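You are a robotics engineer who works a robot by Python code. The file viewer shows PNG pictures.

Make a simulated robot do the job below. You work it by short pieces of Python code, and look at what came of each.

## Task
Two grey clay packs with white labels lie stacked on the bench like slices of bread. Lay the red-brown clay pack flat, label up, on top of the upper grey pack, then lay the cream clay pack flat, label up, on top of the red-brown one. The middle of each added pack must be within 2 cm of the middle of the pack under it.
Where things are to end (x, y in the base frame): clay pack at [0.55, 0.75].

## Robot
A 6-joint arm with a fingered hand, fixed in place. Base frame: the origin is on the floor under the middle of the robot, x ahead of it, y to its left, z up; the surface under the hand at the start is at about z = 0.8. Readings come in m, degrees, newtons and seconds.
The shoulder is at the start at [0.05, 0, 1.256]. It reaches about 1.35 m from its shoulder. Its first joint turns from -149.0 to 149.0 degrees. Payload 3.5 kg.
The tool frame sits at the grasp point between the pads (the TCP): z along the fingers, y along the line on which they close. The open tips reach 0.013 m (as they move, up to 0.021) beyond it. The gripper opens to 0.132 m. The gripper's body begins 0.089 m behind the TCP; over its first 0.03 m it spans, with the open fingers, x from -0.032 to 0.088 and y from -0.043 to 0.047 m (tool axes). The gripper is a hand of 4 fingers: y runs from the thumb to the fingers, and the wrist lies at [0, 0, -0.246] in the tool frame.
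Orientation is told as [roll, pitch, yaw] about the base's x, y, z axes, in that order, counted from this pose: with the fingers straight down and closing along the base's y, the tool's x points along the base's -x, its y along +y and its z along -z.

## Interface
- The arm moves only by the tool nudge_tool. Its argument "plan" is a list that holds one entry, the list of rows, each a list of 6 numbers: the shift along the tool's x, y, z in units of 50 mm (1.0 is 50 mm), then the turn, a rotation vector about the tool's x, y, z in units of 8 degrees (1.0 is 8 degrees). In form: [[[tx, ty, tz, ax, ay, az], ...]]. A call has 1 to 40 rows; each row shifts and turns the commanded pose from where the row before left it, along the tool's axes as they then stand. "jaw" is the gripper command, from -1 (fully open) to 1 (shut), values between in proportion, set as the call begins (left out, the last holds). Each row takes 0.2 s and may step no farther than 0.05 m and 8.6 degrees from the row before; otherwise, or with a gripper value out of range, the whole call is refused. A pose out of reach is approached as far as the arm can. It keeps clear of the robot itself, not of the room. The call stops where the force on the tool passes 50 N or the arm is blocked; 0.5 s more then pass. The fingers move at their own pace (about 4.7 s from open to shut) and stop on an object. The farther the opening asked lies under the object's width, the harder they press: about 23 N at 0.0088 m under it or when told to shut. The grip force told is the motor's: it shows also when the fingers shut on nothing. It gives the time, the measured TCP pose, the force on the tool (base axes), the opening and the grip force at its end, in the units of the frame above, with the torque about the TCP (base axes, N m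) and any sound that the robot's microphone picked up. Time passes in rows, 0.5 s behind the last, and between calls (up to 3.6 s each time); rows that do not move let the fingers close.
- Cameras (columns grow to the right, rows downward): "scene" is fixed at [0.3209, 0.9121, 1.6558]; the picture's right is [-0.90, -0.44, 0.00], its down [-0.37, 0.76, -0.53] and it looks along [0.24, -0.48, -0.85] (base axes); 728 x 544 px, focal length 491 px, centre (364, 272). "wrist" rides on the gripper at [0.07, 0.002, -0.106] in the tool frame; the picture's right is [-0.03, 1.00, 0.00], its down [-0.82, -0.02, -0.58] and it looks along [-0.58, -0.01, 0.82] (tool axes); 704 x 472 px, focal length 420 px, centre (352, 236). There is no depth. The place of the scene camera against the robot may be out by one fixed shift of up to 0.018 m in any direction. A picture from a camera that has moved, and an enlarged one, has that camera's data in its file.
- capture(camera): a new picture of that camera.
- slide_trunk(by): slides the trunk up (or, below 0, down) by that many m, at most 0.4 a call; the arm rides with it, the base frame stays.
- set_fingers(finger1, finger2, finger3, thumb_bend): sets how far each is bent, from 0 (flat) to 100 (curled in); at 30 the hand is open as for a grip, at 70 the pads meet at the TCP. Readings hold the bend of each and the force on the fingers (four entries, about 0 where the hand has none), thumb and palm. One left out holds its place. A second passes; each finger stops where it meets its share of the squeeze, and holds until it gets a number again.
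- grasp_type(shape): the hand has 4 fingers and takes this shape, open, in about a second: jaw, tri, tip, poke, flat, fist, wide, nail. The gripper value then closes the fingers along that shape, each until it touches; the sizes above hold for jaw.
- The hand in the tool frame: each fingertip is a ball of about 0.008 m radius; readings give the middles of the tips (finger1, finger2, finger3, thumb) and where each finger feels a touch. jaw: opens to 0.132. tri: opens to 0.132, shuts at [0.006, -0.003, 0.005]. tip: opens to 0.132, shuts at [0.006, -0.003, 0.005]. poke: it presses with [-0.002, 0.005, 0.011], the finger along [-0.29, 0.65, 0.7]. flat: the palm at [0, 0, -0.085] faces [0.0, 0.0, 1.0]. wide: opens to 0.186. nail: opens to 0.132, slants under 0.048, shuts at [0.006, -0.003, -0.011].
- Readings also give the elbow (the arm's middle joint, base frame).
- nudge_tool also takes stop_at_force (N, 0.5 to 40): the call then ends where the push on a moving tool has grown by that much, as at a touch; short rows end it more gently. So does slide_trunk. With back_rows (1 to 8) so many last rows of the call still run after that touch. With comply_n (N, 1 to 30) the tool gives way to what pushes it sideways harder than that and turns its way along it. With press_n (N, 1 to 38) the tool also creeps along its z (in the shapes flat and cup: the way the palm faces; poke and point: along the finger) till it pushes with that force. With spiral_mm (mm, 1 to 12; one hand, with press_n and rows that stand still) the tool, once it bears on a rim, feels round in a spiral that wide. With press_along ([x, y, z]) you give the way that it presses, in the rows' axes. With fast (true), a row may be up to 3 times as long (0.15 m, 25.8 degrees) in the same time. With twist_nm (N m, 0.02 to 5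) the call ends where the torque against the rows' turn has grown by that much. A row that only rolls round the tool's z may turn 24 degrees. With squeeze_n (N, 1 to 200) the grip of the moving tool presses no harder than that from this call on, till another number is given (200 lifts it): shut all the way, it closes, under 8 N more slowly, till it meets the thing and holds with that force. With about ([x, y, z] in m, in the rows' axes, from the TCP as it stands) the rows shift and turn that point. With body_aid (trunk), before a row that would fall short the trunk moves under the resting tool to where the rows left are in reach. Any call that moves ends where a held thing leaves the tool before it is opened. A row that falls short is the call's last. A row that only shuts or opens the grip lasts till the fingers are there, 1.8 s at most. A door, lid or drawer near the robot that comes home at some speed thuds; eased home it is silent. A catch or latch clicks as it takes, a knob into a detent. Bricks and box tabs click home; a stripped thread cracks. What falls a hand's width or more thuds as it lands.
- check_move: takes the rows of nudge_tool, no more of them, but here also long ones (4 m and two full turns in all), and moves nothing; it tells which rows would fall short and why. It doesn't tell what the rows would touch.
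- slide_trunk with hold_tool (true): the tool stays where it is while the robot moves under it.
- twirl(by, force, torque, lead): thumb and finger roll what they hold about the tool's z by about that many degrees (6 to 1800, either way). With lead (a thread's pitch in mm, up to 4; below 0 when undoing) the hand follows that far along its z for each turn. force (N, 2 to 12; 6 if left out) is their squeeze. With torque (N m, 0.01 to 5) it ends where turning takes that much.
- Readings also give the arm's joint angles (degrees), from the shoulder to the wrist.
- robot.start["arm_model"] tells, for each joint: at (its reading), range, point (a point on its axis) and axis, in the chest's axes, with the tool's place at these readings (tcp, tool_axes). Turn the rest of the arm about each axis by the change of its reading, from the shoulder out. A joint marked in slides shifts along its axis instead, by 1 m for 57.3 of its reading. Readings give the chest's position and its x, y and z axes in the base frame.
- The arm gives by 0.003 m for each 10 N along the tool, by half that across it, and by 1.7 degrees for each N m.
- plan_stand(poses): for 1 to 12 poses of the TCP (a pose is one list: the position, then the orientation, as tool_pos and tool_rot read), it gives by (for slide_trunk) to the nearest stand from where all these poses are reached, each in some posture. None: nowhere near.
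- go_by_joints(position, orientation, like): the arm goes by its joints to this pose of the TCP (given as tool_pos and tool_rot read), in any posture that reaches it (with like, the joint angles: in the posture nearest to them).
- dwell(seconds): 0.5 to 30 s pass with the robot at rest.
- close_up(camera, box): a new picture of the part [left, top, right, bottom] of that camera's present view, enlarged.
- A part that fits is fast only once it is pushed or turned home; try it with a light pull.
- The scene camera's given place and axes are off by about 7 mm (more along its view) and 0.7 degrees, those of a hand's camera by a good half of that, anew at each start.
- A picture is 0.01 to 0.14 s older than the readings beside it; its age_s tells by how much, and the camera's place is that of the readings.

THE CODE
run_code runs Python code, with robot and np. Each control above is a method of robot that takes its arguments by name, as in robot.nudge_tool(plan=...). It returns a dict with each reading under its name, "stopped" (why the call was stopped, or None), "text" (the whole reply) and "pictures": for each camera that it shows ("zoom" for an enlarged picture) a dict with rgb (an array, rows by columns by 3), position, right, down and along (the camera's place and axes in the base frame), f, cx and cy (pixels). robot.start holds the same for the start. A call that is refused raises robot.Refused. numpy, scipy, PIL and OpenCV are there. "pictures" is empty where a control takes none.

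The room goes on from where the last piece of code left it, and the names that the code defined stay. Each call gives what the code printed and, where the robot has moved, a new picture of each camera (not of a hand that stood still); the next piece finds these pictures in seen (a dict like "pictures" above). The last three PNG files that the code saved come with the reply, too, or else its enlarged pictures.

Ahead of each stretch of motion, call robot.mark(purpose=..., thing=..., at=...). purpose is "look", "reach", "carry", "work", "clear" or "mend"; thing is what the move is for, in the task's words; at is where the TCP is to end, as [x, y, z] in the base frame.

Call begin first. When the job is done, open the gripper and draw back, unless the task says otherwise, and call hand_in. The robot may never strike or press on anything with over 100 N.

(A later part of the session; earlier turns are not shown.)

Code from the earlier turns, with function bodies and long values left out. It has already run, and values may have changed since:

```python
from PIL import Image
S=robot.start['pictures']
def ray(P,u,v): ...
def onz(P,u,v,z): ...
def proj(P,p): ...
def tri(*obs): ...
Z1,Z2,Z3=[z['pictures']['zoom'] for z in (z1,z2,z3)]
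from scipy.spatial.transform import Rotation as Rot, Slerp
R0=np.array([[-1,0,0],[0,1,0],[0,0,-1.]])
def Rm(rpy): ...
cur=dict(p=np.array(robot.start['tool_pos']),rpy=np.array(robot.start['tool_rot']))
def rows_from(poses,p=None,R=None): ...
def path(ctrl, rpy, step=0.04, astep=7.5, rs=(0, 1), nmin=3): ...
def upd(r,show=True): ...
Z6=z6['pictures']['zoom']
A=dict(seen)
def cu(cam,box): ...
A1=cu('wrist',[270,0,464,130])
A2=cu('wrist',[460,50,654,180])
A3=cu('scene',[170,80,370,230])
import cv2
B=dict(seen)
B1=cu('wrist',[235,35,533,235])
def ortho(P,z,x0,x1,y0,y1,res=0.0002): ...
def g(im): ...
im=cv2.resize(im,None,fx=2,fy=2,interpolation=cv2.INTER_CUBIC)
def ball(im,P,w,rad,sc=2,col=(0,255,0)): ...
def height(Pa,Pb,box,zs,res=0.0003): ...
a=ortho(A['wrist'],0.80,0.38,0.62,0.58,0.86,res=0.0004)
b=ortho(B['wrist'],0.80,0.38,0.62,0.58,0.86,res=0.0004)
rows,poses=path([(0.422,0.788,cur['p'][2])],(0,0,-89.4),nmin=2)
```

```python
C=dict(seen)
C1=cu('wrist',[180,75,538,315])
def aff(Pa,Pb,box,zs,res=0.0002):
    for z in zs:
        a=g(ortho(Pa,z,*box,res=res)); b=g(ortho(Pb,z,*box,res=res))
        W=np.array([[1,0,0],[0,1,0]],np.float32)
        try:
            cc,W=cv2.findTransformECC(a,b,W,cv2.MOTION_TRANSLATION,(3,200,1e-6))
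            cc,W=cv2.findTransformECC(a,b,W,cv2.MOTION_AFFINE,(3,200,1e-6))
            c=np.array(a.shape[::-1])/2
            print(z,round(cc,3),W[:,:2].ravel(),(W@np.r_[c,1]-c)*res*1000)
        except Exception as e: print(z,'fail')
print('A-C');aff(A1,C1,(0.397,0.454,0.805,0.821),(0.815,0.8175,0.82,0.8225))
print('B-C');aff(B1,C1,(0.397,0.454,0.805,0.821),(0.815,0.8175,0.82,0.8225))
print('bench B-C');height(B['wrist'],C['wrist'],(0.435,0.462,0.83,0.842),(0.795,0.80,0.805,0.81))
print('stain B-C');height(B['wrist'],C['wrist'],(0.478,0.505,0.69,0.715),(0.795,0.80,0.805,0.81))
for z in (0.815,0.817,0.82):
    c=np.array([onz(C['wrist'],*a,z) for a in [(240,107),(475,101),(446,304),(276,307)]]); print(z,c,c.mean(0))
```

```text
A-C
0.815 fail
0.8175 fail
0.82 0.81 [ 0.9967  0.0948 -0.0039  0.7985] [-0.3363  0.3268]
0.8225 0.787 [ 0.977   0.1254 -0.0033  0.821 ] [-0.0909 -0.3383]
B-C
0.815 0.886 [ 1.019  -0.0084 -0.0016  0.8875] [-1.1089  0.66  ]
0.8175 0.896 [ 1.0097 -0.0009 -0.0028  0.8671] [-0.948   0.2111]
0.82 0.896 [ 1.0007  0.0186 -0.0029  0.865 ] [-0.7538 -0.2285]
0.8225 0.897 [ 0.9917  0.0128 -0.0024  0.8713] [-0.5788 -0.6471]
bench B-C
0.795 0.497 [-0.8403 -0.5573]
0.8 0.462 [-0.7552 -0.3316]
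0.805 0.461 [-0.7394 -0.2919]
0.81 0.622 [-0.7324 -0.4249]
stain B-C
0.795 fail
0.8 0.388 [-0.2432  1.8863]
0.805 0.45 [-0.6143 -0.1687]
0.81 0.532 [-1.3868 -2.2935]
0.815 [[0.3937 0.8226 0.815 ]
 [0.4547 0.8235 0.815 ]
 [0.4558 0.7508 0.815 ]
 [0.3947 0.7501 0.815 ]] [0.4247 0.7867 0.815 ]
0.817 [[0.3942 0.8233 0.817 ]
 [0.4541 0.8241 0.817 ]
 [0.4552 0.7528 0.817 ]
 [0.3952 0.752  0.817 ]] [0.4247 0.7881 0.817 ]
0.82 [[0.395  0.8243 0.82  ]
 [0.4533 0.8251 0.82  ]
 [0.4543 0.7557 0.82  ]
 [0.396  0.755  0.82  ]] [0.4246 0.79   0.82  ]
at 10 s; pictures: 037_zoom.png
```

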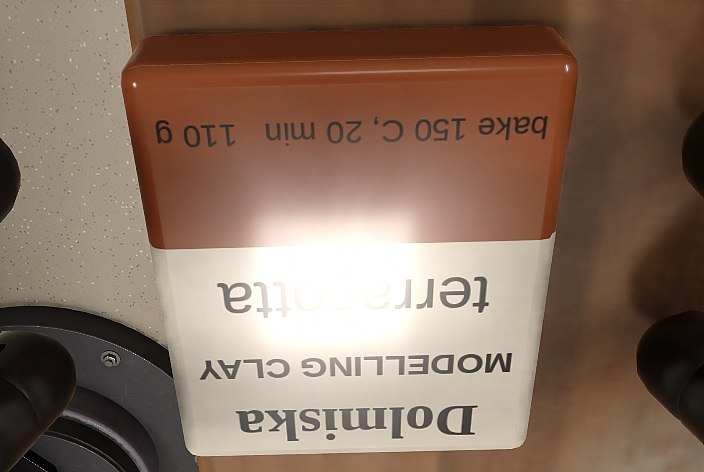

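```python
robot.mark(purpose='reach',thing='red-brown clay pack',at=[0.422,0.788,0.816])
r=upd(robot.slide_trunk(by=-0.003,stop_at_force=2.5),False); print(cur['p'],r['force'],r['stopped'],r['finger forces'])
if r['stopped'] is None and r['force'][2]<2.5:
    r=upd(robot.nudge_tool(plan=[[[0,0,0,0,0,0]]],jaw=1,squeeze_n=12))
```

```text
[0.4224 0.7892 0.8159] [0.1, 0.3, 0.5] None [0.1, 0.0, 0.0, 0.0, 0.1, 0.0]
time_s: 13.5
tool_pos: [0.4223, 0.7892, 0.816]
tool_rot: [0.1, 0.0, -89.2]
force: [-0.2, 0.0, -0.1]
mean force: [0.05, 0.07, 0.06]
torque: [0.01, 0.01, -0.03]
opening: 0.0549
gripper_force: 12.1
shape: jaw
bend: [54.0, 54.0, 53.0, 53.0]
finger forces: [10.0, 10.1, 10.4, 0.0, 9.7, 0.0]
fingertips: [[0.0168, 0.0348, 0.0057], [-0.0185, 0.0355, 0.0052], [-0.0181, -0.0367, 0.0043], [0.0186, -0.0357, 0.0058]]
touch: [[0.0182, 0.0293, 0.0051], [-0.0179, 0.0284, 0.0051], [-0.0179, -0.0308, 0.0045], [0.0181, -0.0317, 0.0055]]
joint angles: [-64.8, 0.0, 10.8, 11.6, -0.1, -89.9, 64.0]
elbow: [0.3794, 0.6986, 1.0626]
joints allow a turn about the tool's z of: [100.0, -230.0]
trunk travel left (down, up): [-0.727, 0.243]
chest position: [-0.0007, 0.0007, 1.061]
chest axes: [[1.0, 0.0, 0.0], [0.0, 1.0, -0.0001], [0.0, 0.0001, 1.0]]
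at 14 s; pictures: scene, wrist
```

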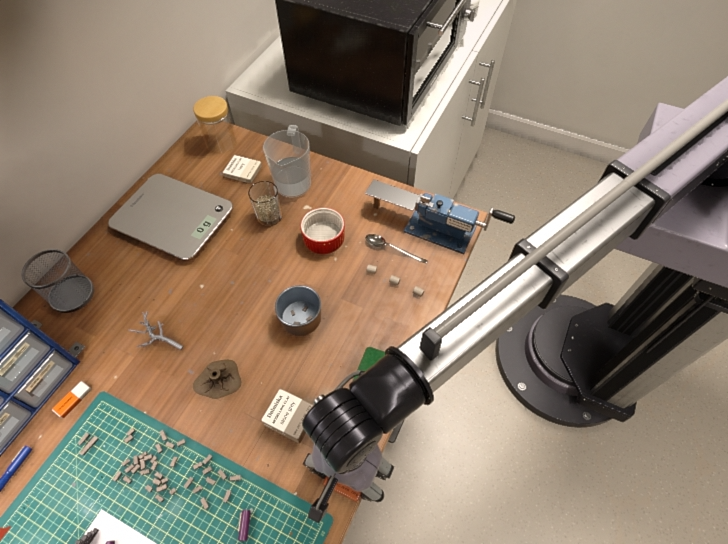

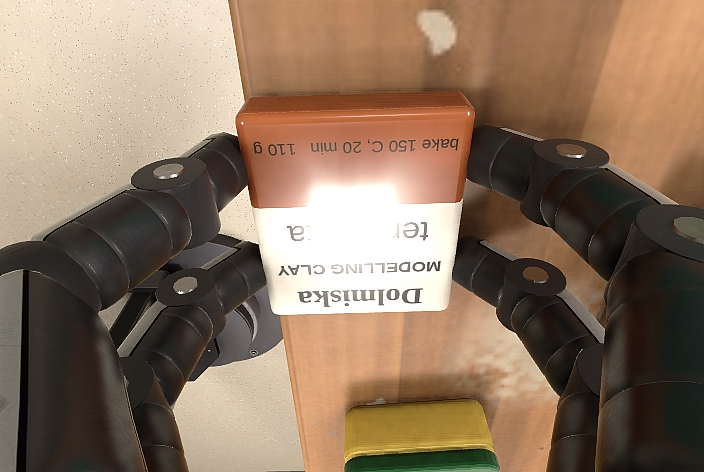

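```python
G=dict(seen); zg=cur['p'][2]
robot.mark(purpose='carry',thing='red-brown clay pack',at=[0.549,0.756,0.850])
r=upd(robot.slide_trunk(by=0.07),False); print(cur['p'],r['force'],r['stopped'],r['finger forces'],r['opening'])
if r['stopped'] is None and r['opening']>0.05:
    rows,poses=path([(0.549,0.756,cur['p'][2])],(0,0,0.2),step=0.03)
    r=upd(robot.nudge_tool(plan=[rows]))
```

```text
[0.4231 0.7886 0.8866] [0.1, -0.6, -0.7] None [10.4, 10.3, 10.5, 0.0, 10.2, 0.0] 0.0549
time_s: 18.3
tool_pos: [0.5494, 0.7545, 0.8856]
tool_rot: [-0.2, 0.1, -0.2]
force: [0.1, 0.4, -2.0]
torque: [-0.04, -0.03, 0.02]
opening: 0.0549
gripper_force: 11.6
shape: jaw
bend: [54.0, 54.0, 53.0, 53.0]
finger forces: [10.2, 10.3, 10.5, 0.0, 10.1, 0.1]
fingertips: [[0.0168, 0.0348, 0.0057], [-0.0185, 0.0355, 0.0052], [-0.0181, -0.0367, 0.0043], [0.0186, -0.0357, 0.0058]]
touch: [[0.0174, 0.029, 0.0053], [-0.0187, 0.0292, 0.0054], [-0.0178, -0.0315, 0.0046], [0.0174, -0.0315, 0.0057]]
joint angles: [-56.6, 0.0, 11.9, 12.6, 0.0, -90.2, -33.3]
elbow: [0.493, 0.6728, 1.1325]
joints allow a turn about the tool's z of: [200.0, -130.0]
trunk travel left (down, up): [-0.797, 0.173]
chest position: [-0.0011, -0.0001, 1.1317]
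chest axes: [[1.0, 0.0, -0.0001], [0.0, 1.0, -0.0001], [0.0001, 0.0001, 1.0]]
at 18 s; pictures: scene, wrist
```

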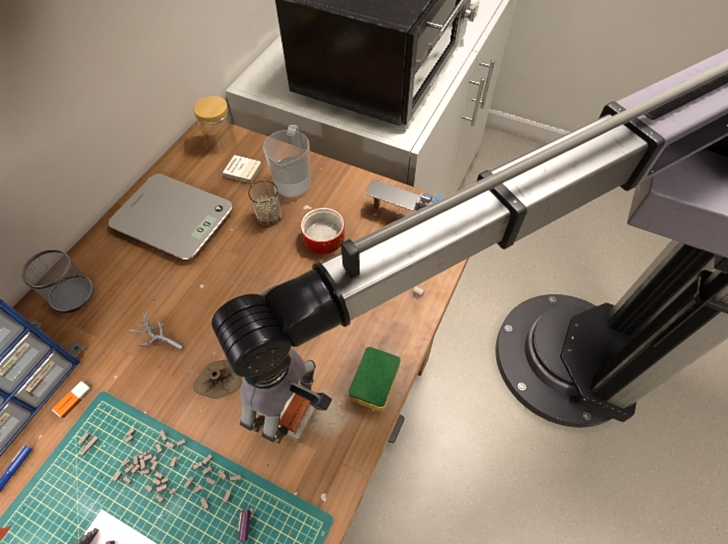

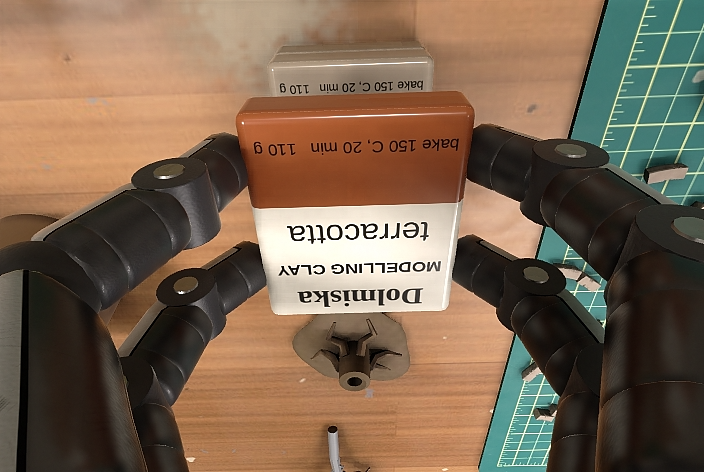

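```python
D=dict(seen)
D1=cu('wrist',[220,20,488,200])
dz=cur['p'][2]-zg
print('held',np.array([onz(D['wrist'],*a,0.817+dz) for a in [(234,113),(476,106),(449,312),(272,315)]]))
for z in (0.832,0.834,0.836): print('grey',z,np.array([onz(D['wrist'],*a,z) for a in [(268,62),(434,57)]]))
```

```text
held [[0.5154 0.7274 0.8866]
 [0.5151 0.7889 0.8866]
 [0.5883 0.7899 0.8866]
 [0.5883 0.7271 0.8866]]
grey 0.832 [[0.5153 0.727  0.832 ]
 [0.5152 0.7868 0.832 ]]
grey 0.834 [[0.5149 0.7274 0.834 ]
 [0.5147 0.7865 0.834 ]]
grey 0.836 [[0.5145 0.7278 0.836 ]
 [0.5143 0.7861 0.836 ]]
at 18 s; pictures: 044_zoom.png
```

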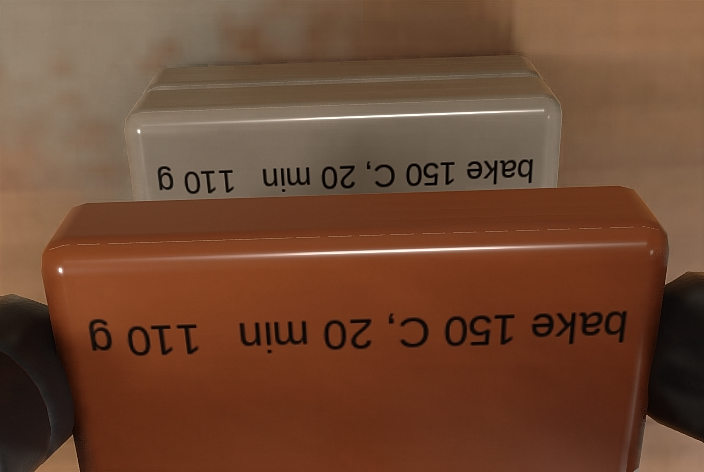

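```python
r=upd(robot.slide_trunk(by=0.8455-cur['p'][2],stop_at_force=2.5))
```

```text
time_s: 21.6
tool_pos: [0.5484, 0.7555, 0.8455]
tool_rot: [-0.1, 0.1, -0.3]
force: [0.9, -0.1, 0.0]
torque: [0.04, -0.03, 0.0]
opening: 0.0549
gripper_force: 11.1
shape: jaw
bend: [54.0, 54.0, 53.0, 53.0]
finger forces: [10.9, 10.9, 11.2, 0.1, 10.6, 0.0]
fingertips: [[0.0168, 0.0348, 0.0057], [-0.0185, 0.0355, 0.0052], [-0.0181, -0.0367, 0.0043], [0.0186, -0.0357, 0.0058]]
touch: [[0.0183, 0.029, 0.0047], [-0.0186, 0.0289, 0.0051], [-0.0182, -0.0309, 0.0055], [0.0182, -0.0319, 0.0051]]
joint angles: [-56.6, 0.0, 11.8, 12.5, 0.0, -90.2, -33.1]
elbow: [0.4939, 0.6728, 1.0918]
trunk travel left (down, up): [-0.758, 0.212]
chest position: [0.0005, -0.0007, 1.0934]
chest axes: [[1.0, 0.0, 0.0], [0.0, 1.0, 0.0001], [0.0, -0.0001, 1.0]]
stopped: the force on the tool changed by as much as was asked; the commanded pose is now the measured one
at 22 s; pictures: scene, wrist
```

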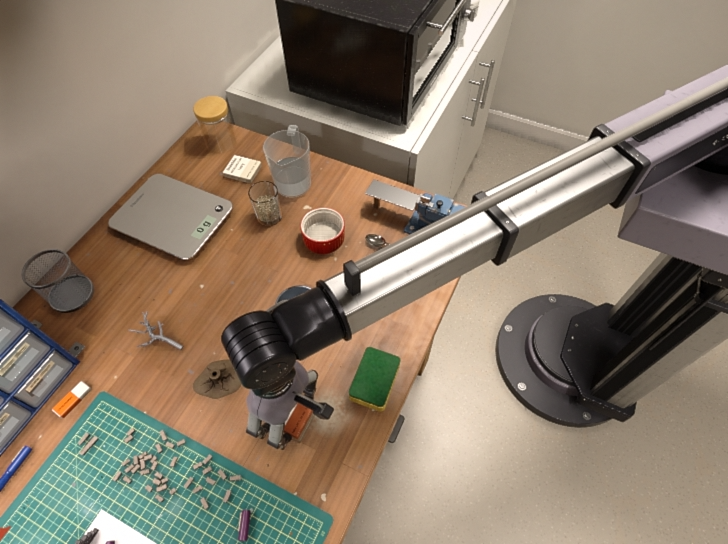

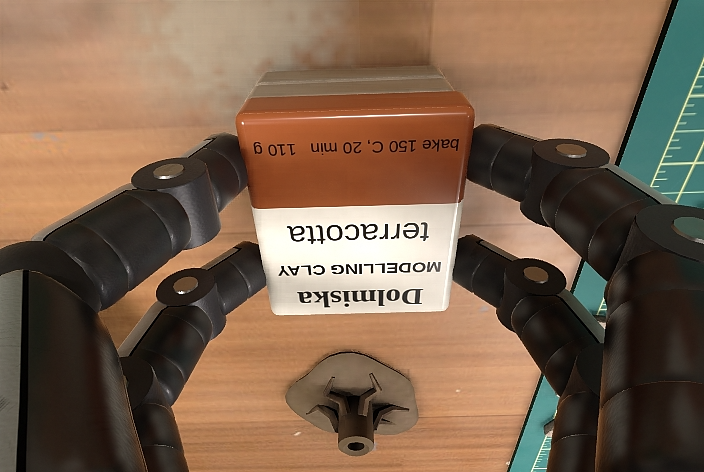

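```python
from scipy.optimize import least_squares
def fixw(P):
    Q=dict(P); Q['position']=P['position']-0.0033*P['right']+0.0009*P['down']+0.0018*P['along']; return Q
W0=fixw(S['wrist']); Z3f=fixw(Z3); ZT=0.801
obs=[]
for a,b in [((267,189),(263,383)),((210,276),(506,354)),((341,307),(447,140)),((398,222),(180,173))]:
    obs.append((Z2,a,onz(Z3f,*b,ZT+0.014)))
iv=np.array([o[2] for o in obs]); print('ivory',iv,iv.mean(0))
obs+= [(Z2,(612,437),onz(W0,295,120,ZT)),(Z2,(677,255),onz(W0,154.5,160,ZT))]
for a,b in [((455,272),(500,423)),((588,334),(202,424)),((511,503),(184,27)),((376,436),(528,25))]:
    obs.append((Z1,a,onz(fixw(A1),*b,ZT+0.014)))
for a,b in [((276,262),(187,102)),((127,185),(573,102)),((348,126),(127,408))]:
    obs.append((Z1,a,onz(fixw(A2),*b,ZT+0.029)))
for a,w in [((470,380),(0.6935,0.4561,1.0049)),((407,355),(0.7288,0.4562,1.0051)),((550,172),(0.7289,0.3084,1.0052)),((609,191),(0.6937,0.3077,1.0042))]:
    obs.append((Z6,a,np.array(w)))
def fs(P,x):
    Q=dict(P); M=Rot.from_rotvec(x[3:]).as_matrix(); Q['position']=P['position']+x[:3]
    for k in('right','down','along'): Q[k]=M@P[k]
    return Q
f=lambda x: np.r_[np.concatenate([(proj(fs(P,x),w)-a)/P['f']*1000 for P,a,w in obs]),x[:3]/0.012,x[3:]/0.012]
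xs=least_squares(f,np.zeros(6)).x; print(xs,f(xs).round(1))
fixs=lambda P: fs(P,xs)
A3f=fixs(A3)
def circ(sets,x0):
    def f(x): return np.concatenate([[np.linalg.norm(onz(P,*a,x[2])[:2]-x[:2])-x[3] for a in pts] for P,pts in sets])
    s=least_squares(f,x0); return s.x,np.abs(s.fun).max()
print('jug rim',circ([(A3f,[(340,243),(358,205),(400,184),(490,200),(508,235),(490,275),(355,280)]),(W0,[(141,245),(140,280),(170,322),(225,339),(270,322),(190,225)])],[0.82,0.29,0.92,0.05]))
print('glass rim',circ([(A3f,[(287,410),(345,367),(393,402),(340,444),(305,378)]),(W0,[(334,242),(377,208),(421,242),(377,277)])],[0.82,0.4,0.89,0.03]))
print('jar top',circ([(A3f,[(87,102),(150,58),(209,92),(145,138),(110,70)]),(W0,[(184,455),(225,431),(265,452),(200,436),(250,436)])],[1.04,0.24,0.92,0.04]))
print('scale',[onz(W0,*a,0.82) for a in [(385,280),(384,405)]])
print('table far',[onz(W0,*a,0.80) for a in [(300,416),(570,411)]])
Sf=fixs(A['scene'])
for z in (0.85,0.9): print('cab',z,[onz(Sf,*a,z) for a in [(227,90),(416,152),(406,125),(290,88)]])
```

```text
ivory [[0.9866 0.2798 0.815 ]
 [0.9776 0.3404 0.815 ]
 [0.9082 0.3321 0.815 ]
 [0.9165 0.2713 0.815 ]] [0.9472 0.3059 0.815 ]
[-0.0018 -0.006  -0.0173  0.0052 -0.0215 -0.0031] [-0.8  0.2  0.  -0.  -0.7  0.9 -2.3 -0.5  2.1 -0.4  1.4 -2.2  0.3 -2.2
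  0.7  0.   0.8  3.3 -1.   0.6 -0.3 -1.3 -0.1 -0.9 -1.  -1.4 -0.3 -0.7
  1.7  1.   0.3  1.6 -1.   1.6 -0.1 -0.5 -1.4  0.4 -1.8 -0.3]
jug rim (array([0.8185, 0.2898, 0.9181, 0.048 ]), np.float64(0.0035282701957822446))
glass rim (array([0.8158, 0.3943, 0.8833, 0.0297]), np.float64(0.0018419342148544536))
jar top (array([1.0516, 0.2448, 0.9027, 0.0402]), np.float64(0.006101199591451785))
scale [array([0.9023, 0.4054, 0.82  ]), array([1.101 , 0.4082, 0.82  ])]
table far [array([1.1541, 0.2999, 0.8   ]), array([1.1512, 0.6519, 0.8   ])]
cab 0.85 [array([1.1046, 0.1221, 0.85  ]), array([0.589 , 0.1256, 0.85  ]), array([0.6447, 0.0533, 0.85  ]), array([0.9634, 0.0495, 0.85  ])]
cab 0.9 [array([1.0548, 0.1718, 0.9   ]), array([0.5718, 0.1751, 0.9   ]), array([0.624 , 0.1074, 0.9   ]), array([0.9226, 0.1038, 0.9   ])]
at 22 s; pictures: none, as the robot has not moved
```

```python
print('cab floor',[onz(Sf,*a,z) for z in (0,0.1) for a in [(456,196),(486,126)]])
zp=cur['p'].copy()
robot.mark(purpose='clear',thing='red-brown clay pack',at=[0.549,0.755,0.965])
r=upd(robot.nudge_tool(plan=[[[0,0,0,0,0,0]]],jaw=-0.45),False); print(cur['p'],r['opening'],r['finger forces'])
if r['opening']>0.075:
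    r=upd(robot.slide_trunk(by=0.965-cur['p'][2]),False); print(cur['p'],r['stopped'])
    E=robot.capture(camera='wrist')['pictures']['wrist']; Image.fromarray(E['rgb'].astype(np.uint8)).save('o1.png')
    robot.mark(purpose='reach',thing='cream clay pack',at=[0.947,0.306,0.816])
    rows,poses=path([(0.947,0.306,cur['p'][2])],(0,0,-82.7),step=0.045)
    t=robot.check_move(plan=[rows])['text']; print(t)
    if t.startswith('every'): r=upd(robot.nudge_tool(plan=[rows]))
```

```text
cab floor [array([ 0.6171, -0.54  ,  0.    ]), array([ 0.6411, -1.0204,  0.    ]), array([ 0.5989, -0.4517,  0.1   ]), array([ 0.6214, -0.9029,  0.1   ])]
[0.5484 0.7556 0.8455] 0.0948 [0.0, 0.0, 0.0, 0.1, 0.0, 0.0]
[0.5484 0.7548 0.965 ] None
every row is in reach
fingertips at the last pose, as now bent (base frame): [[1.001, 0.332, 0.961], [1.004, 0.297, 0.961], [0.895, 0.282, 0.961], [0.89, 0.318, 0.961]]
time_s: 28.5
tool_pos: [0.8806, 0.3827, 0.9664]
tool_rot: [-0.2, 0.3, -68.9]
force: [-0.4, -0.5, 0.5]
torque: [0.0, 0.01, -0.02]
opening: 0.0951
gripper_force: 0.0
shape: jaw
bend: [41.0, 41.0, 41.0, 41.0]
finger forces: [0.1, 0.0, 0.0, 0.1, 0.1, 0.1]
fingertips: [[0.0179, 0.0563, 0.0053], [-0.0187, 0.0552, 0.0048], [-0.0185, -0.055, 0.0053], [0.0182, -0.0556, 0.0054]]
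joint angles: [-24.6, 0.0, 12.2, 12.8, 0.3, -90.2, 3.6]
elbow: [0.7877, 0.3381, 1.2147]
out of reach, approached as far as the arm can: row 14 (row 14: the arm can't take that pose from this posture; short by 0.022 m and 3.0 degrees)
joints allow a turn about the tool's z of: [160.0, -170.0]
trunk travel left (down, up): [-0.877, 0.093]
chest position: [-0.0001, 0.0021, 1.2121]
chest axes: [[1.0, -0.0001, 0.0002], [0.0001, 1.0, -0.0002], [-0.0002, 0.0002, 1.0]]
at 29 s; pictures: scene, wrist, o1.png
```

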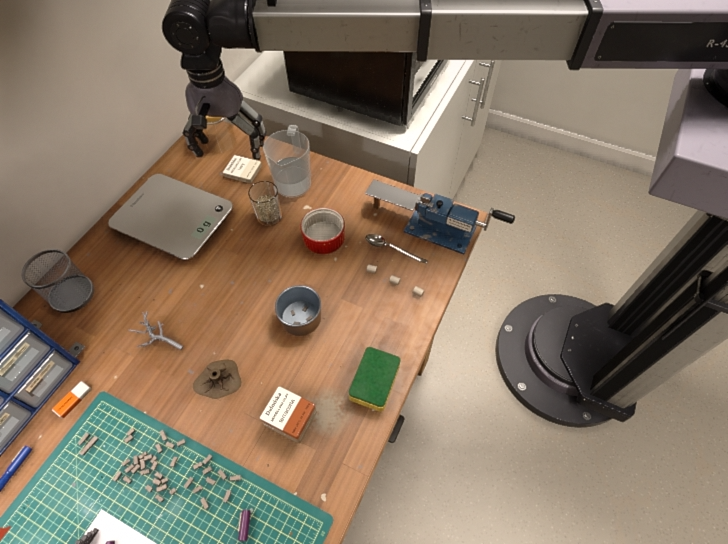

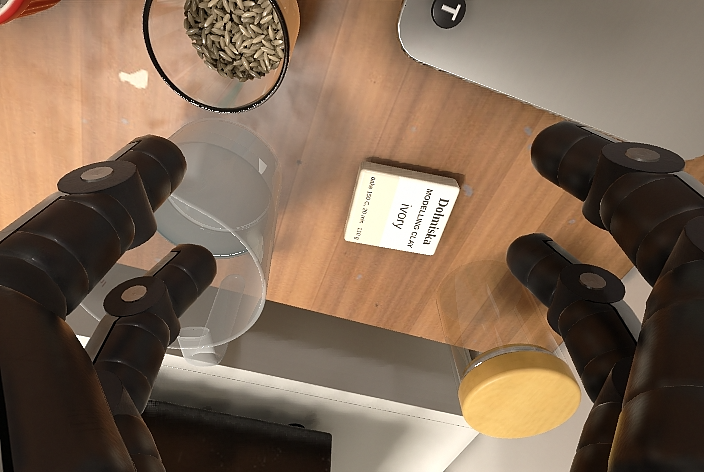

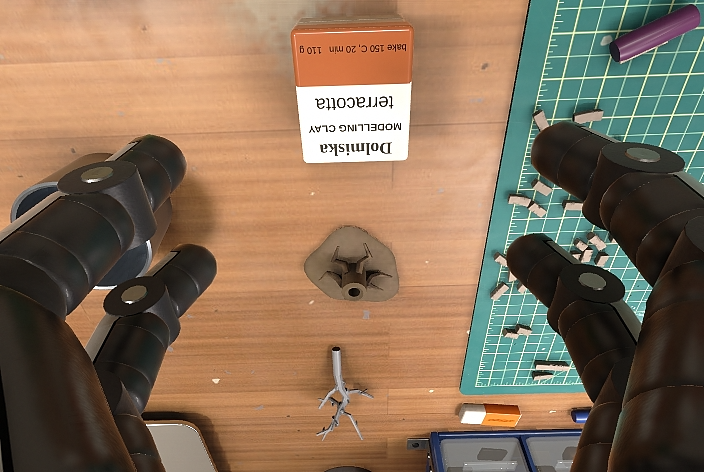

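```python
F=dict(seen); Fw=fixw(F['wrist'])
F0=cu('scene',[240,375,345,455])
F1=cu('wrist',[315,145,494,265])
c=np.array([onz(Fw,*a,ZT+0.014) for a in [(359,168),(461,186),(433,258),(343,239)]]); print(c,c.mean(0))
print('jug rim',circ([(A3f,[(340,243),(358,205),(400,184),(490,200),(508,235),(490,275),(355,280)]),(W0,[(141,245),(140,280),(170,322),(225,339),(270,322),(190,225)]),(Fw,[(266,295),(258,262),(250,327),(220,344),(232,228)])],[0.82,0.29,0.92,0.05]))
print('jar top',circ([(A3f,[(87,102),(150,58),(209,92),(145,138),(110,70)]),(Fw,[(461,408),(520,366),(579,395),(520,437),(485,375),(560,372)])],[1.04,0.24,0.92,0.04]))
print('micro corner',tri((Sf,290,89),(Fw,331,433)))
rows,poses=path([(0.947,0.306,cur['p'][2])],(0,0,-82.7),step=0.04)
print(robot.check_move(plan=[rows])['text'])
```

```text
[[0.9014 0.329  0.815 ]
 [0.9722 0.3399 0.815 ]
 [0.9817 0.2766 0.815 ]
 [0.9103 0.2701 0.815 ]] [0.9414 0.3039 0.815 ]
jug rim (array([0.8165, 0.2912, 0.9207, 0.0476]), np.float64(0.003499322944189351))
jar top (array([1.0491, 0.2412, 0.9041, 0.0398]), np.float64(0.0037712371781531487))
micro corner (array([0.981 , 0.026 , 0.8232]), [np.float64(0.0018341636744101505), np.float64(0.0018341636744102325)])
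every row is in reach
fingertips at the last pose, as now bent (base frame): [[1.001, 0.331, 0.959], [1.004, 0.295, 0.959], [0.895, 0.281, 0.958], [0.889, 0.317, 0.958]]
at 29 s; pictures: scene, wrist, 053_zoom.png, 054_zoom.png
```

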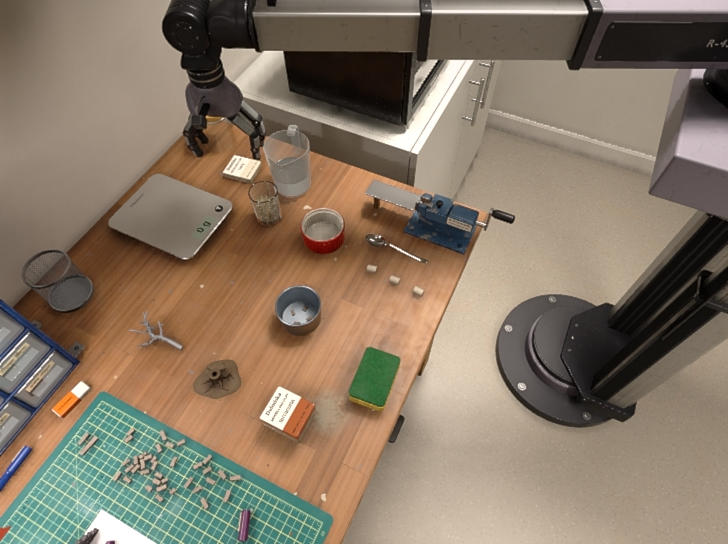

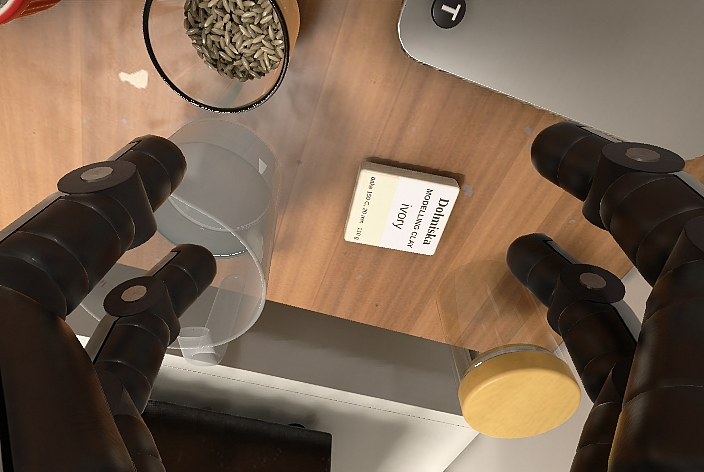

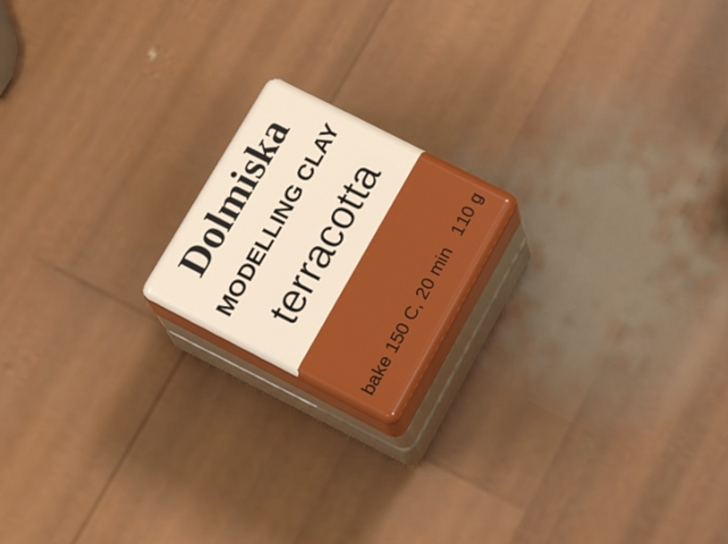

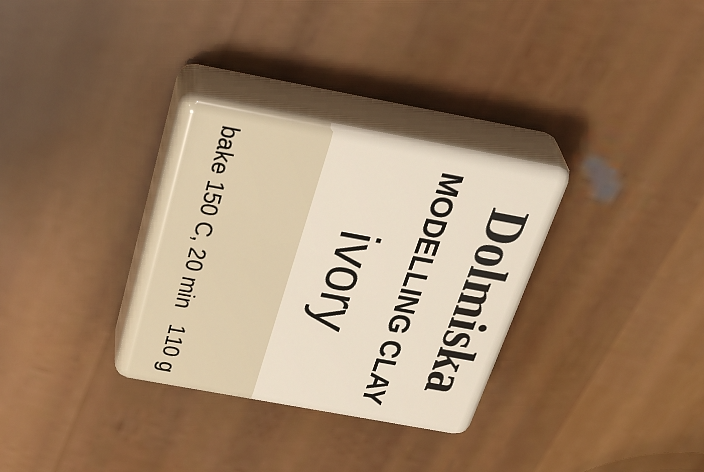

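```python
import re,ast
def tips(rows):
    t=robot.check_move(plan=[rows])['text']; return np.array(ast.literal_eval(t[t.index('[['):].split('\n')[0]))
def cmdpose():
    o=tips([[0,0,0,0,0,0]]).mean(0); X=(tips([[60,0,0,0,0,0]]).mean(0)-o)/3; Y=(tips([[0,60,0,0,0,0]]).mean(0)-o)/3
    U,_,Vt=np.linalg.svd(np.stack([X,Y,np.cross(X,Y)],1)); R=U@Vt
    p=o-R@np.mean(cur['r']['fingertips'],0); rpy=Rot.from_matrix(R@R0).as_euler('xyz',degrees=True)
    print('cmd',p,rpy,'meas',cur['p'],cur['rpy']); cur['p']=p; cur['rpy']=rpy
c=np.array([onz(fixw(F1),*a,ZT+0.014) for a in [(187,94),(573,168),(465,435),(122,377)]]); print(c,c.mean(0))
cmdpose()
robot.mark(purpose='reach',thing='cream clay pack',at=[0.943,0.305,0.816])
rows,poses=path([(0.943,0.305,cur['p'][2])],(0,0,-82.6),step=0.04)
r=upd(robot.nudge_tool(plan=[rows]))
```

```text
[[0.9039 0.3291 0.815 ]
 [0.9726 0.3386 0.815 ]
 [0.9808 0.2787 0.815 ]
 [0.913  0.2692 0.815 ]] [0.9426 0.3039 0.815 ]
Traceback (most recent call last):
  File "code19", line 11, in <module>
    cmdpose()
    ~~~~~~~^^
  File "code19", line 6, in cmdpose
    o=tips([[0,0,0,0,0,0]]).mean(0); X=(tips([[60,0,0,0,0,0]]).mean(0)-o)/3; Y=(tips([[0,60,0,0,0,0]]).mean(0)-o)/3
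                                        ~~~~^^^^^^^^^^^^^^^^^^
  File "code19", line 4, in tips
    t=robot.check_move(plan=[rows])['text']; return np.array(ast.literal_eval(t[t.index('[['):].split('\n')[0]))
      ~~~~~~~~~~~~~~~~^^^^^^^^^^^^^
Refused: 60 is not a number from -30 to 30
at 29 s; pictures: scene, wrist
```

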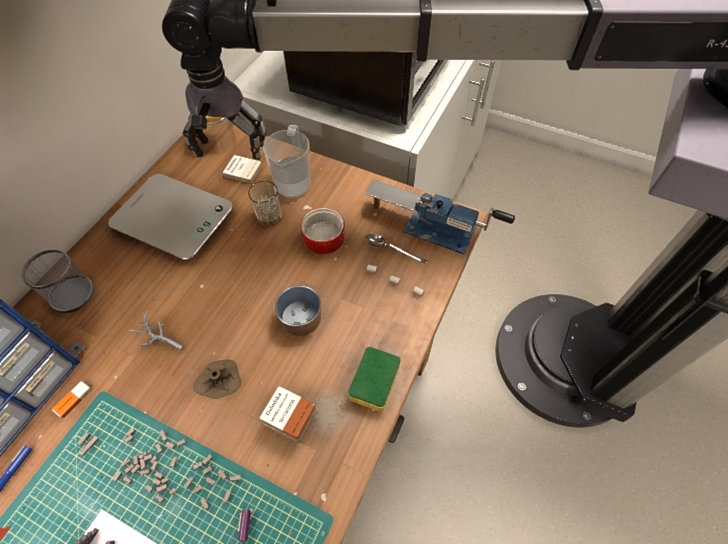

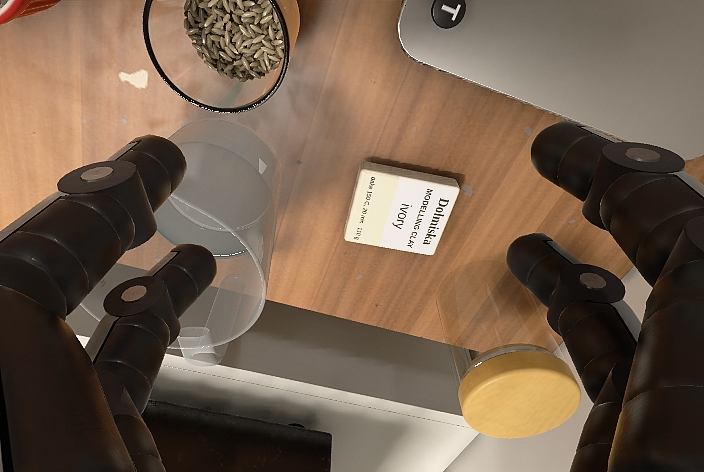

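```python
def cmdpose():
    o=tips([[0,0,0,0,0,0]]).mean(0); X=(tips([[20,0,0,0,0,0]]).mean(0)-o); Y=(tips([[0,20,0,0,0,0]]).mean(0)-o)
    U,_,Vt=np.linalg.svd(np.stack([X,Y,np.cross(X,Y)],1)); R=U@Vt
    p=o-R@np.mean(cur['r']['fingertips'],0); rpy=Rot.from_matrix(R@R0).as_euler('xyz',degrees=True)
    print('cmd',p,rpy,'meas',cur['p'],cur['rpy'])
    assert np.linalg.norm(p-cur['p'])<0.008 and np.abs(rpy-cur['rpy']).max()<2
    cur['p']=p; cur['rpy']=rpy
cmdpose()
robot.mark(purpose='reach',thing='cream clay pack',at=[0.943,0.305,0.816])
rows,poses=path([(0.943,0.305,0.9655)],(0,0,-82.3),step=0.04)
r=upd(robot.nudge_tool(plan=[rows]))
```

```text
cmd [0.8807 0.3829 0.9632] [  0.       0.0573 -68.8211] meas [0.8806 0.3827 0.9664] [ -0.2   0.3 -68.9]
time_s: 29.9
tool_pos: [0.943, 0.3048, 0.9655]
tool_rot: [-0.2, -0.1, -82.4]
force: [-0.6, -0.1, -0.6]
torque: [0.02, -0.02, -0.05]
opening: 0.0951
gripper_force: 0.0
shape: jaw
bend: [41.0, 41.0, 41.0, 41.0]
finger forces: [0.0, 0.1, 0.1, 0.0, 0.0, 0.0]
fingertips: [[0.0179, 0.0563, 0.0053], [-0.0187, 0.0552, 0.0048], [-0.0185, -0.055, 0.0053], [0.0182, -0.0556, 0.0054]]
joint angles: [-18.8, 0.0, 13.0, 13.6, -0.1, -90.2, 11.3]
elbow: [0.8504, 0.2732, 1.2123]
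joints allow a turn about the tool's z of: [160.0, -180.0]
trunk travel left (down, up): [-0.877, 0.093]
chest position: [0.0, 0.0019, 1.2121]
chest axes: [[1.0, -0.0001, 0.0001], [0.0001, 1.0, 0.0], [-0.0001, 0.0, 1.0]]
at 30 s; pictures: scene, wrist
```

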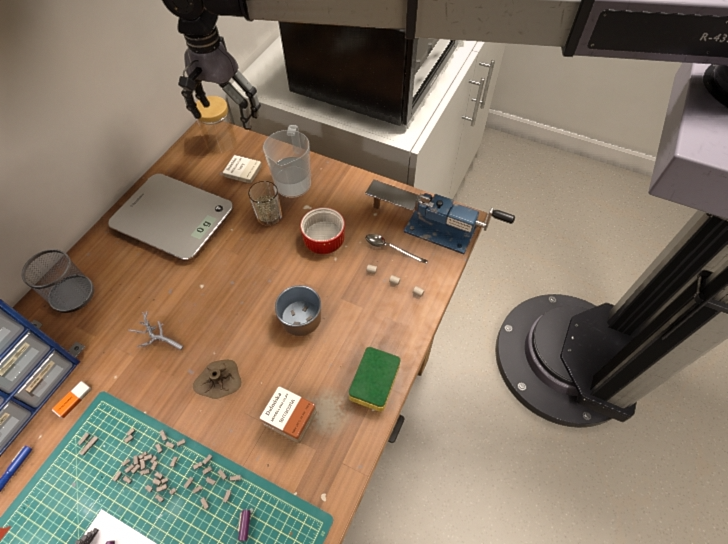

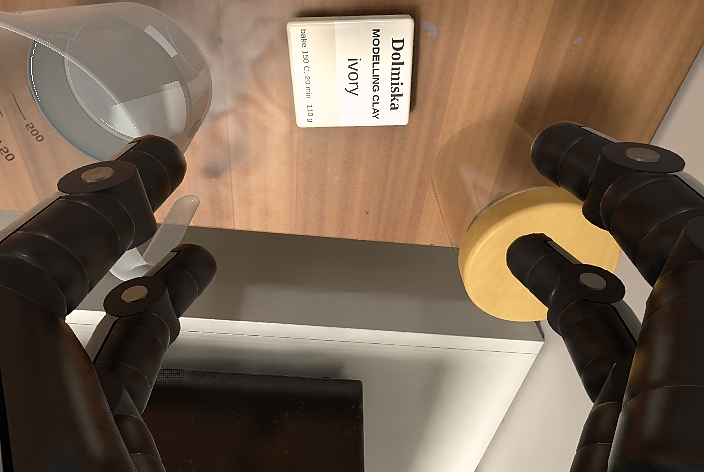

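```python
H=dict(seen); Hw=fixw(H['wrist']); Rc=Rm(cur['rpy'])
tl=lambda w: Rc.T@(w-cur['p'])
c=np.array([onz(Hw,*a,ZT+0.014) for a in [(286,20),(414,17),(409,126),(296,128)]]); print(c,c.mean(0),tl(c.mean(0)))
print('jug',[tl(onz(Hw,*a,0.92)) for a in [(30,12),(70,62),(105,112),(125,142)]])
print('jar',[tl(onz(Hw,*a,0.904)) for a in [(464,265),(480,228),(510,207),(550,196),(580,198)]])
# knuckle discs lie in the plane tool x ~ +0.027
for a in [(97,175),(643,154)]:
    o,d=ray(Hw,*a); o=tl(o); d=Rc.T@d; print('knuckle',o+d*(0.027-o[0])/d[0])
H1=cu('scene',[150,20,390,200])
```

```text
[[0.9011 0.3312 0.815 ]
 [0.9706 0.3402 0.815 ]
 [0.9793 0.2793 0.815 ]
 [0.9084 0.2702 0.815 ]] [0.9398 0.3052 0.815 ] [ 0.0011 -0.0025  0.1505]
jug [array([ 0.0509, -0.1042,  0.0458]), array([ 0.0355, -0.0977,  0.0458]), array([ 0.018 , -0.092 ,  0.0458]), array([ 0.0064, -0.0887,  0.0458])]
jar [array([-0.0706,  0.0535,  0.0614]), array([-0.0477,  0.0583,  0.0614]), array([-0.0362,  0.0704,  0.0613]), array([-0.0307,  0.0875,  0.0612]), array([-0.0321,  0.1015,  0.0612])]
knuckle [ 0.027  -0.0569 -0.0236]
knuckle [ 0.027   0.0629 -0.0195]
at 30 s; pictures: 064_zoom.png
```

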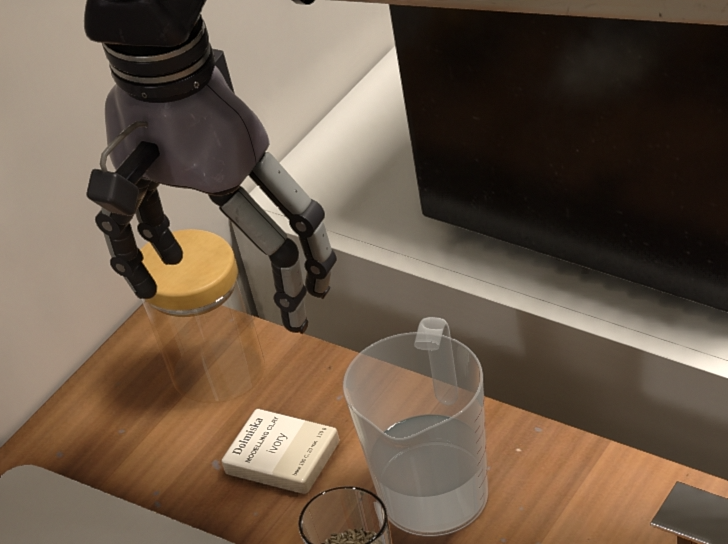

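```python
robot.mark(purpose='reach',thing='cream clay pack',at=[0.941,0.307,0.816])
r=upd(robot.nudge_tool(plan=[[[0.025,-0.02,0,0,0,0],[0.025,-0.02,0,0,0,0]]],jaw=-0.31),False); print(cur['p'],cur['rpy'],r['opening'])
r=upd(robot.slide_trunk(by=0.8163-cur['p'][2],stop_at_force=2.5))
```

```text
[0.9416 0.3067 0.9664] [ -0.2  -0.1 -82.4] 0.0836
time_s: 40.9
tool_pos: [0.9418, 0.3066, 0.817]
tool_rot: [-0.2, -0.1, -82.4]
force: [0.9, 0.6, -0.5]
torque: [-0.03, -0.01, -0.03]
opening: 0.0849
gripper_force: 0.1
shape: jaw
bend: [44.0, 44.0, 44.0, 45.0]
finger forces: [0.1, 0.0, 0.0, 0.0, 0.0, 0.0]
fingertips: [[0.0171, 0.0504, 0.0052], [-0.0183, 0.0505, 0.005], [-0.0181, -0.0519, 0.0061], [0.0179, -0.051, 0.0046]]
joint angles: [-19.0, 0.0, 13.0, 13.6, -0.1, -90.2, 11.4]
elbow: [0.8464, 0.2754, 1.0623]
trunk travel left (down, up): [-0.727, 0.243]
chest position: [-0.0005, -0.0002, 1.0619]
chest axes: [[1.0, 0.0, 0.0], [0.0, 1.0, 0.0], [0.0, 0.0, 1.0]]
at 41 s; pictures: scene, wrist
```

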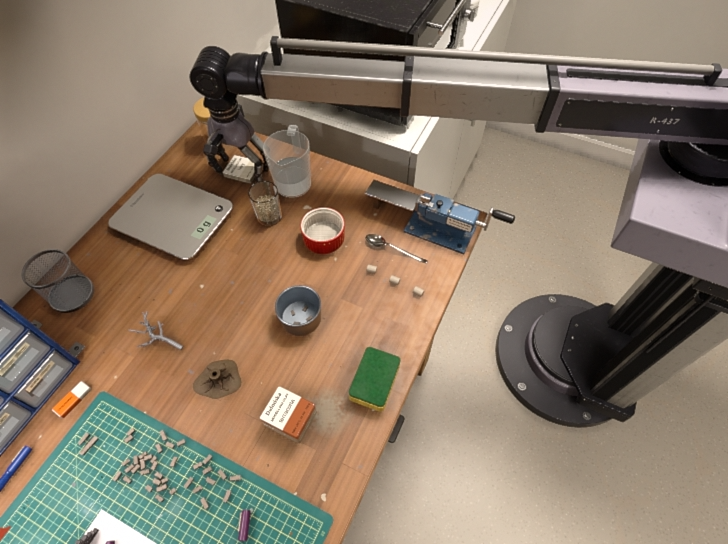

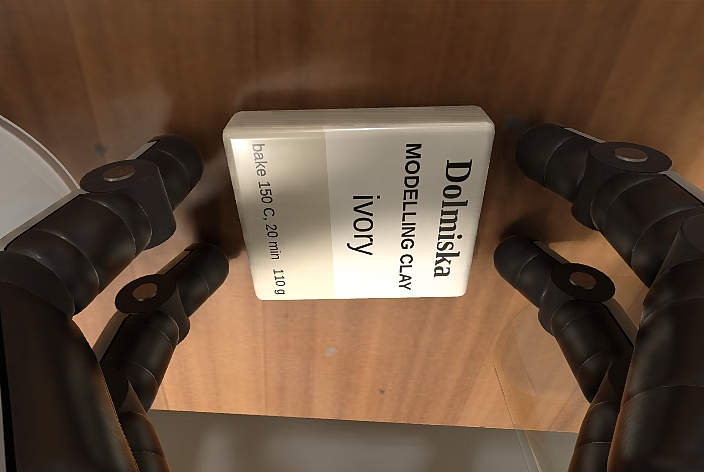

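```python
r=upd(robot.nudge_tool(plan=[[[0,0,0,0,0,0]]],jaw=1,squeeze_n=12))
```

```text
time_s: 42.5
tool_pos: [0.9418, 0.3066, 0.817]
tool_rot: [-0.2, -0.1, -82.4]
force: [0.7, -0.5, 0.4]
mean force: [0.06, -0.08, -0.18]
torque: [-0.05, 0.03, 0.0]
opening: 0.0652
gripper_force: 12.6
shape: jaw
bend: [52.0, 51.0, 50.0, 49.0]
finger forces: [10.5, 10.0, 10.6, 0.0, 9.9, 0.0]
fingertips: [[0.0176, 0.0388, 0.0048], [-0.0182, 0.0389, 0.0057], [-0.0185, -0.0419, 0.0046], [0.0179, -0.0413, 0.0053]]
touch: [[0.0181, 0.033, 0.0052], [-0.0183, 0.034, 0.0046], [-0.0181, -0.0357, 0.0058], [0.0185, -0.0369, 0.0049]]
joint angles: [-19.0, 0.0, 13.0, 13.6, -0.1, -90.2, 11.4]
elbow: [0.8464, 0.2754, 1.0623]
joints allow a turn about the tool's z of: [160.0, -180.0]
trunk travel left (down, up): [-0.727, 0.243]
chest position: [-0.0004, -0.0002, 1.0619]
chest axes: [[1.0, 0.0, -0.0001], [0.0, 1.0, 0.0], [0.0001, 0.0, 1.0]]
at 43 s; pictures: scene, wrist
```

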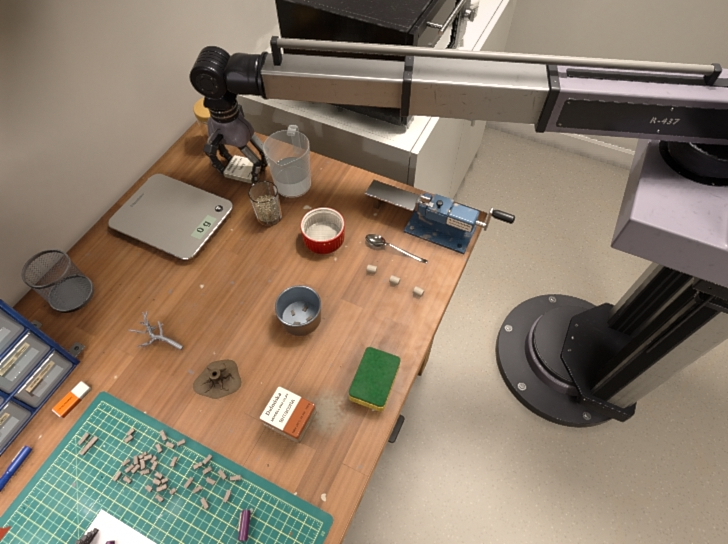

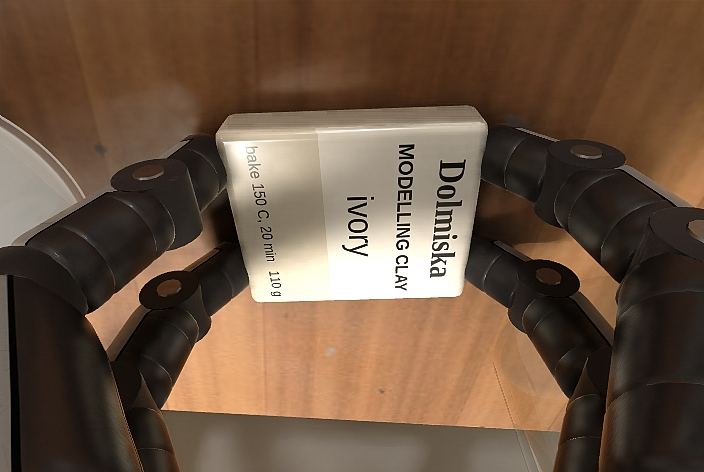

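```python
robot.mark(purpose='carry',thing='cream clay pack',at=[0.551,0.757,0.861])
r=upd(robot.slide_trunk(by=0.148),False); print(cur['p'],r['force'],r['stopped'],r['finger forces'],r['opening'])
if r['stopped'] is None and r['opening']>0.06:
    zl=1.01-(0.921+r['trunk travel left (down, up)'][0])-0.0003
    cmdpose(); print(zl)
    rows,poses=path([(0.551,0.757,zl)],(0,0,-90),step=0.04)
    t=robot.check_move(plan=[rows])['text']; print(t)
    if t.startswith('every'): r=upd(robot.nudge_tool(plan=[rows]))
```

```text
[0.9416 0.3065 0.9654] [-0.1, -0.5, -1.2] None [10.6, 9.9, 10.6, 0.0, 10.1, 0.0] 0.0652
cmd [0.9411 0.307  0.9641] [  0.       0.     -82.2993] meas [0.9416 0.3065 0.9654] [ -0.2  -0.1 -82.4]
0.9637
every row is in reach
fingertips at the last pose, as now bent (base frame): [[0.59, 0.775, 0.959], [0.59, 0.739, 0.959], [0.509, 0.739, 0.959], [0.509, 0.775, 0.959]]
time_s: 49.0
tool_pos: [0.5516, 0.7568, 0.9635]
tool_rot: [-0.2, 0.3, -89.8]
force: [0.3, -0.1, -0.9]
torque: [-0.01, -0.04, -0.01]
opening: 0.0652
gripper_force: 11.8
shape: jaw
bend: [52.0, 51.0, 50.0, 49.0]
finger forces: [10.6, 10.0, 10.5, 0.0, 10.0, 0.0]
fingertips: [[0.0176, 0.0388, 0.0048], [-0.0182, 0.0389, 0.0057], [-0.0185, -0.0419, 0.0046], [0.0179, -0.0413, 0.0053]]
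touch: [[0.0179, 0.0328, 0.0044], [-0.0174, 0.0333, 0.0058], [-0.0179, -0.0373, 0.0052], [0.0176, -0.037, 0.0053]]
joint angles: [-56.4, 0.0, 12.0, 12.5, 0.2, -89.9, 56.2]
elbow: [0.4963, 0.6732, 1.2108]
joints allow a turn about the tool's z of: [110.0, -220.0]
trunk travel left (down, up): [-0.875, 0.095]
chest position: [0.001, -0.0, 1.2096]
chest axes: [[1.0, 0.0001, -0.0001], [-0.0001, 1.0, -0.0001], [0.0001, 0.0001, 1.0]]
at 49 s; pictures: scene, wrist
```

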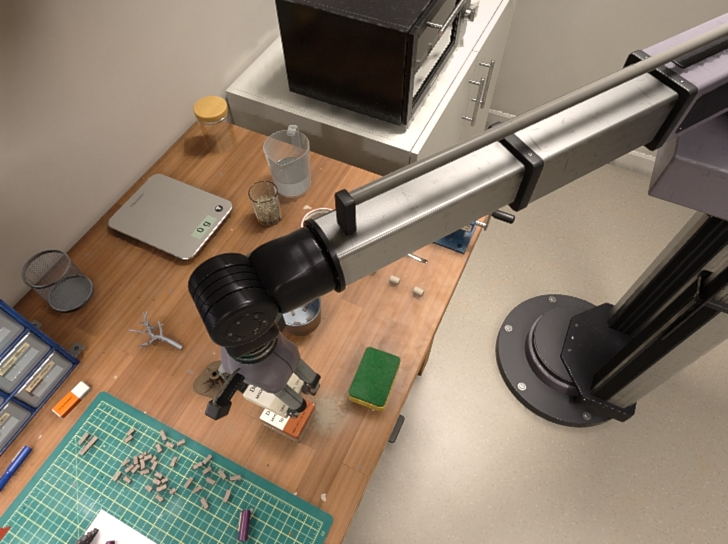

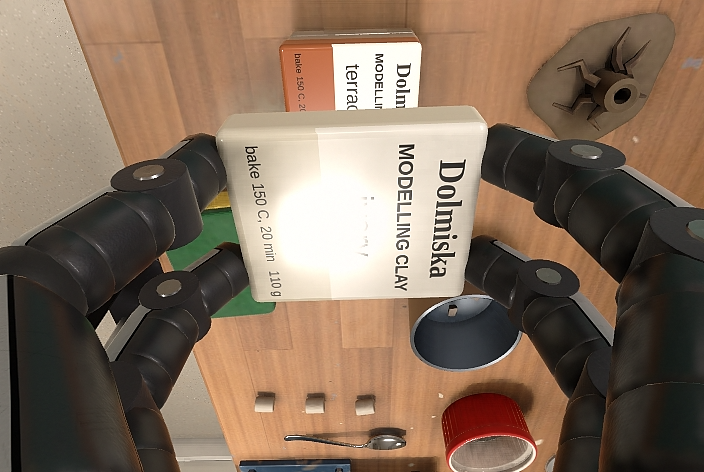

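```python
J=dict(seen); Jw=fixw(J['wrist'])
h=np.array([onz(Jw,*a,0.815+cur['p'][2]-0.817) for a in [(214,131),(490,123),(462,297),(253,303)]]); print(h,h.mean(0))
t=np.array([onz(Jw,*a,0.845) for a in [(277,44),(423,41)]]); print(t)
e=(t.mean(0)-h[:2].mean(0))[:2]; print(e)
if np.linalg.norm(e)<0.005:
    r=upd(robot.slide_trunk(by=0.8590-cur['p'][2],stop_at_force=2.5))
```

```text
[[0.5131 0.7844 0.9615]
 [0.5862 0.7852 0.9615]
 [0.5869 0.7229 0.9615]
 [0.5136 0.7213 0.9615]] [0.55   0.7535 0.9615]
[[0.5125 0.7844 0.845 ]
 [0.5844 0.7843 0.845 ]]
[-0.0012 -0.0005]
time_s: 55.8
tool_pos: [0.5516, 0.7567, 0.8635]
tool_rot: [-0.1, 0.3, -89.8]
force: [-0.2, 0.4, 1.5]
torque: [-0.04, 0.0, 0.04]
opening: 0.0651
gripper_force: 11.9
shape: jaw
bend: [52.0, 51.0, 50.0, 49.0]
finger forces: [10.8, 10.7, 11.3, 0.0, 9.9, 0.0]
fingertips: [[0.0176, 0.0388, 0.0048], [-0.0182, 0.0389, 0.0057], [-0.0185, -0.0419, 0.0046], [0.0179, -0.0413, 0.0053]]
touch: [[0.0185, 0.0327, 0.0059], [-0.0181, 0.0344, 0.0048], [-0.0179, -0.0356, 0.0046], [0.0177, -0.0371, 0.0056]]
joint angles: [-56.4, 0.0, 12.0, 12.5, 0.2, -89.9, 56.2]
elbow: [0.4986, 0.6722, 1.1066]
trunk travel left (down, up): [-0.774, 0.196]
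chest position: [-0.0, -0.0008, 1.109]
chest axes: [[1.0, 0.0, 0.0001], [0.0, 1.0, 0.0001], [-0.0001, -0.0001, 1.0]]
stopped: the force on the tool changed by as much as was asked; the commanded pose is now the measured one
at 56 s; pictures: scene, wrist
```

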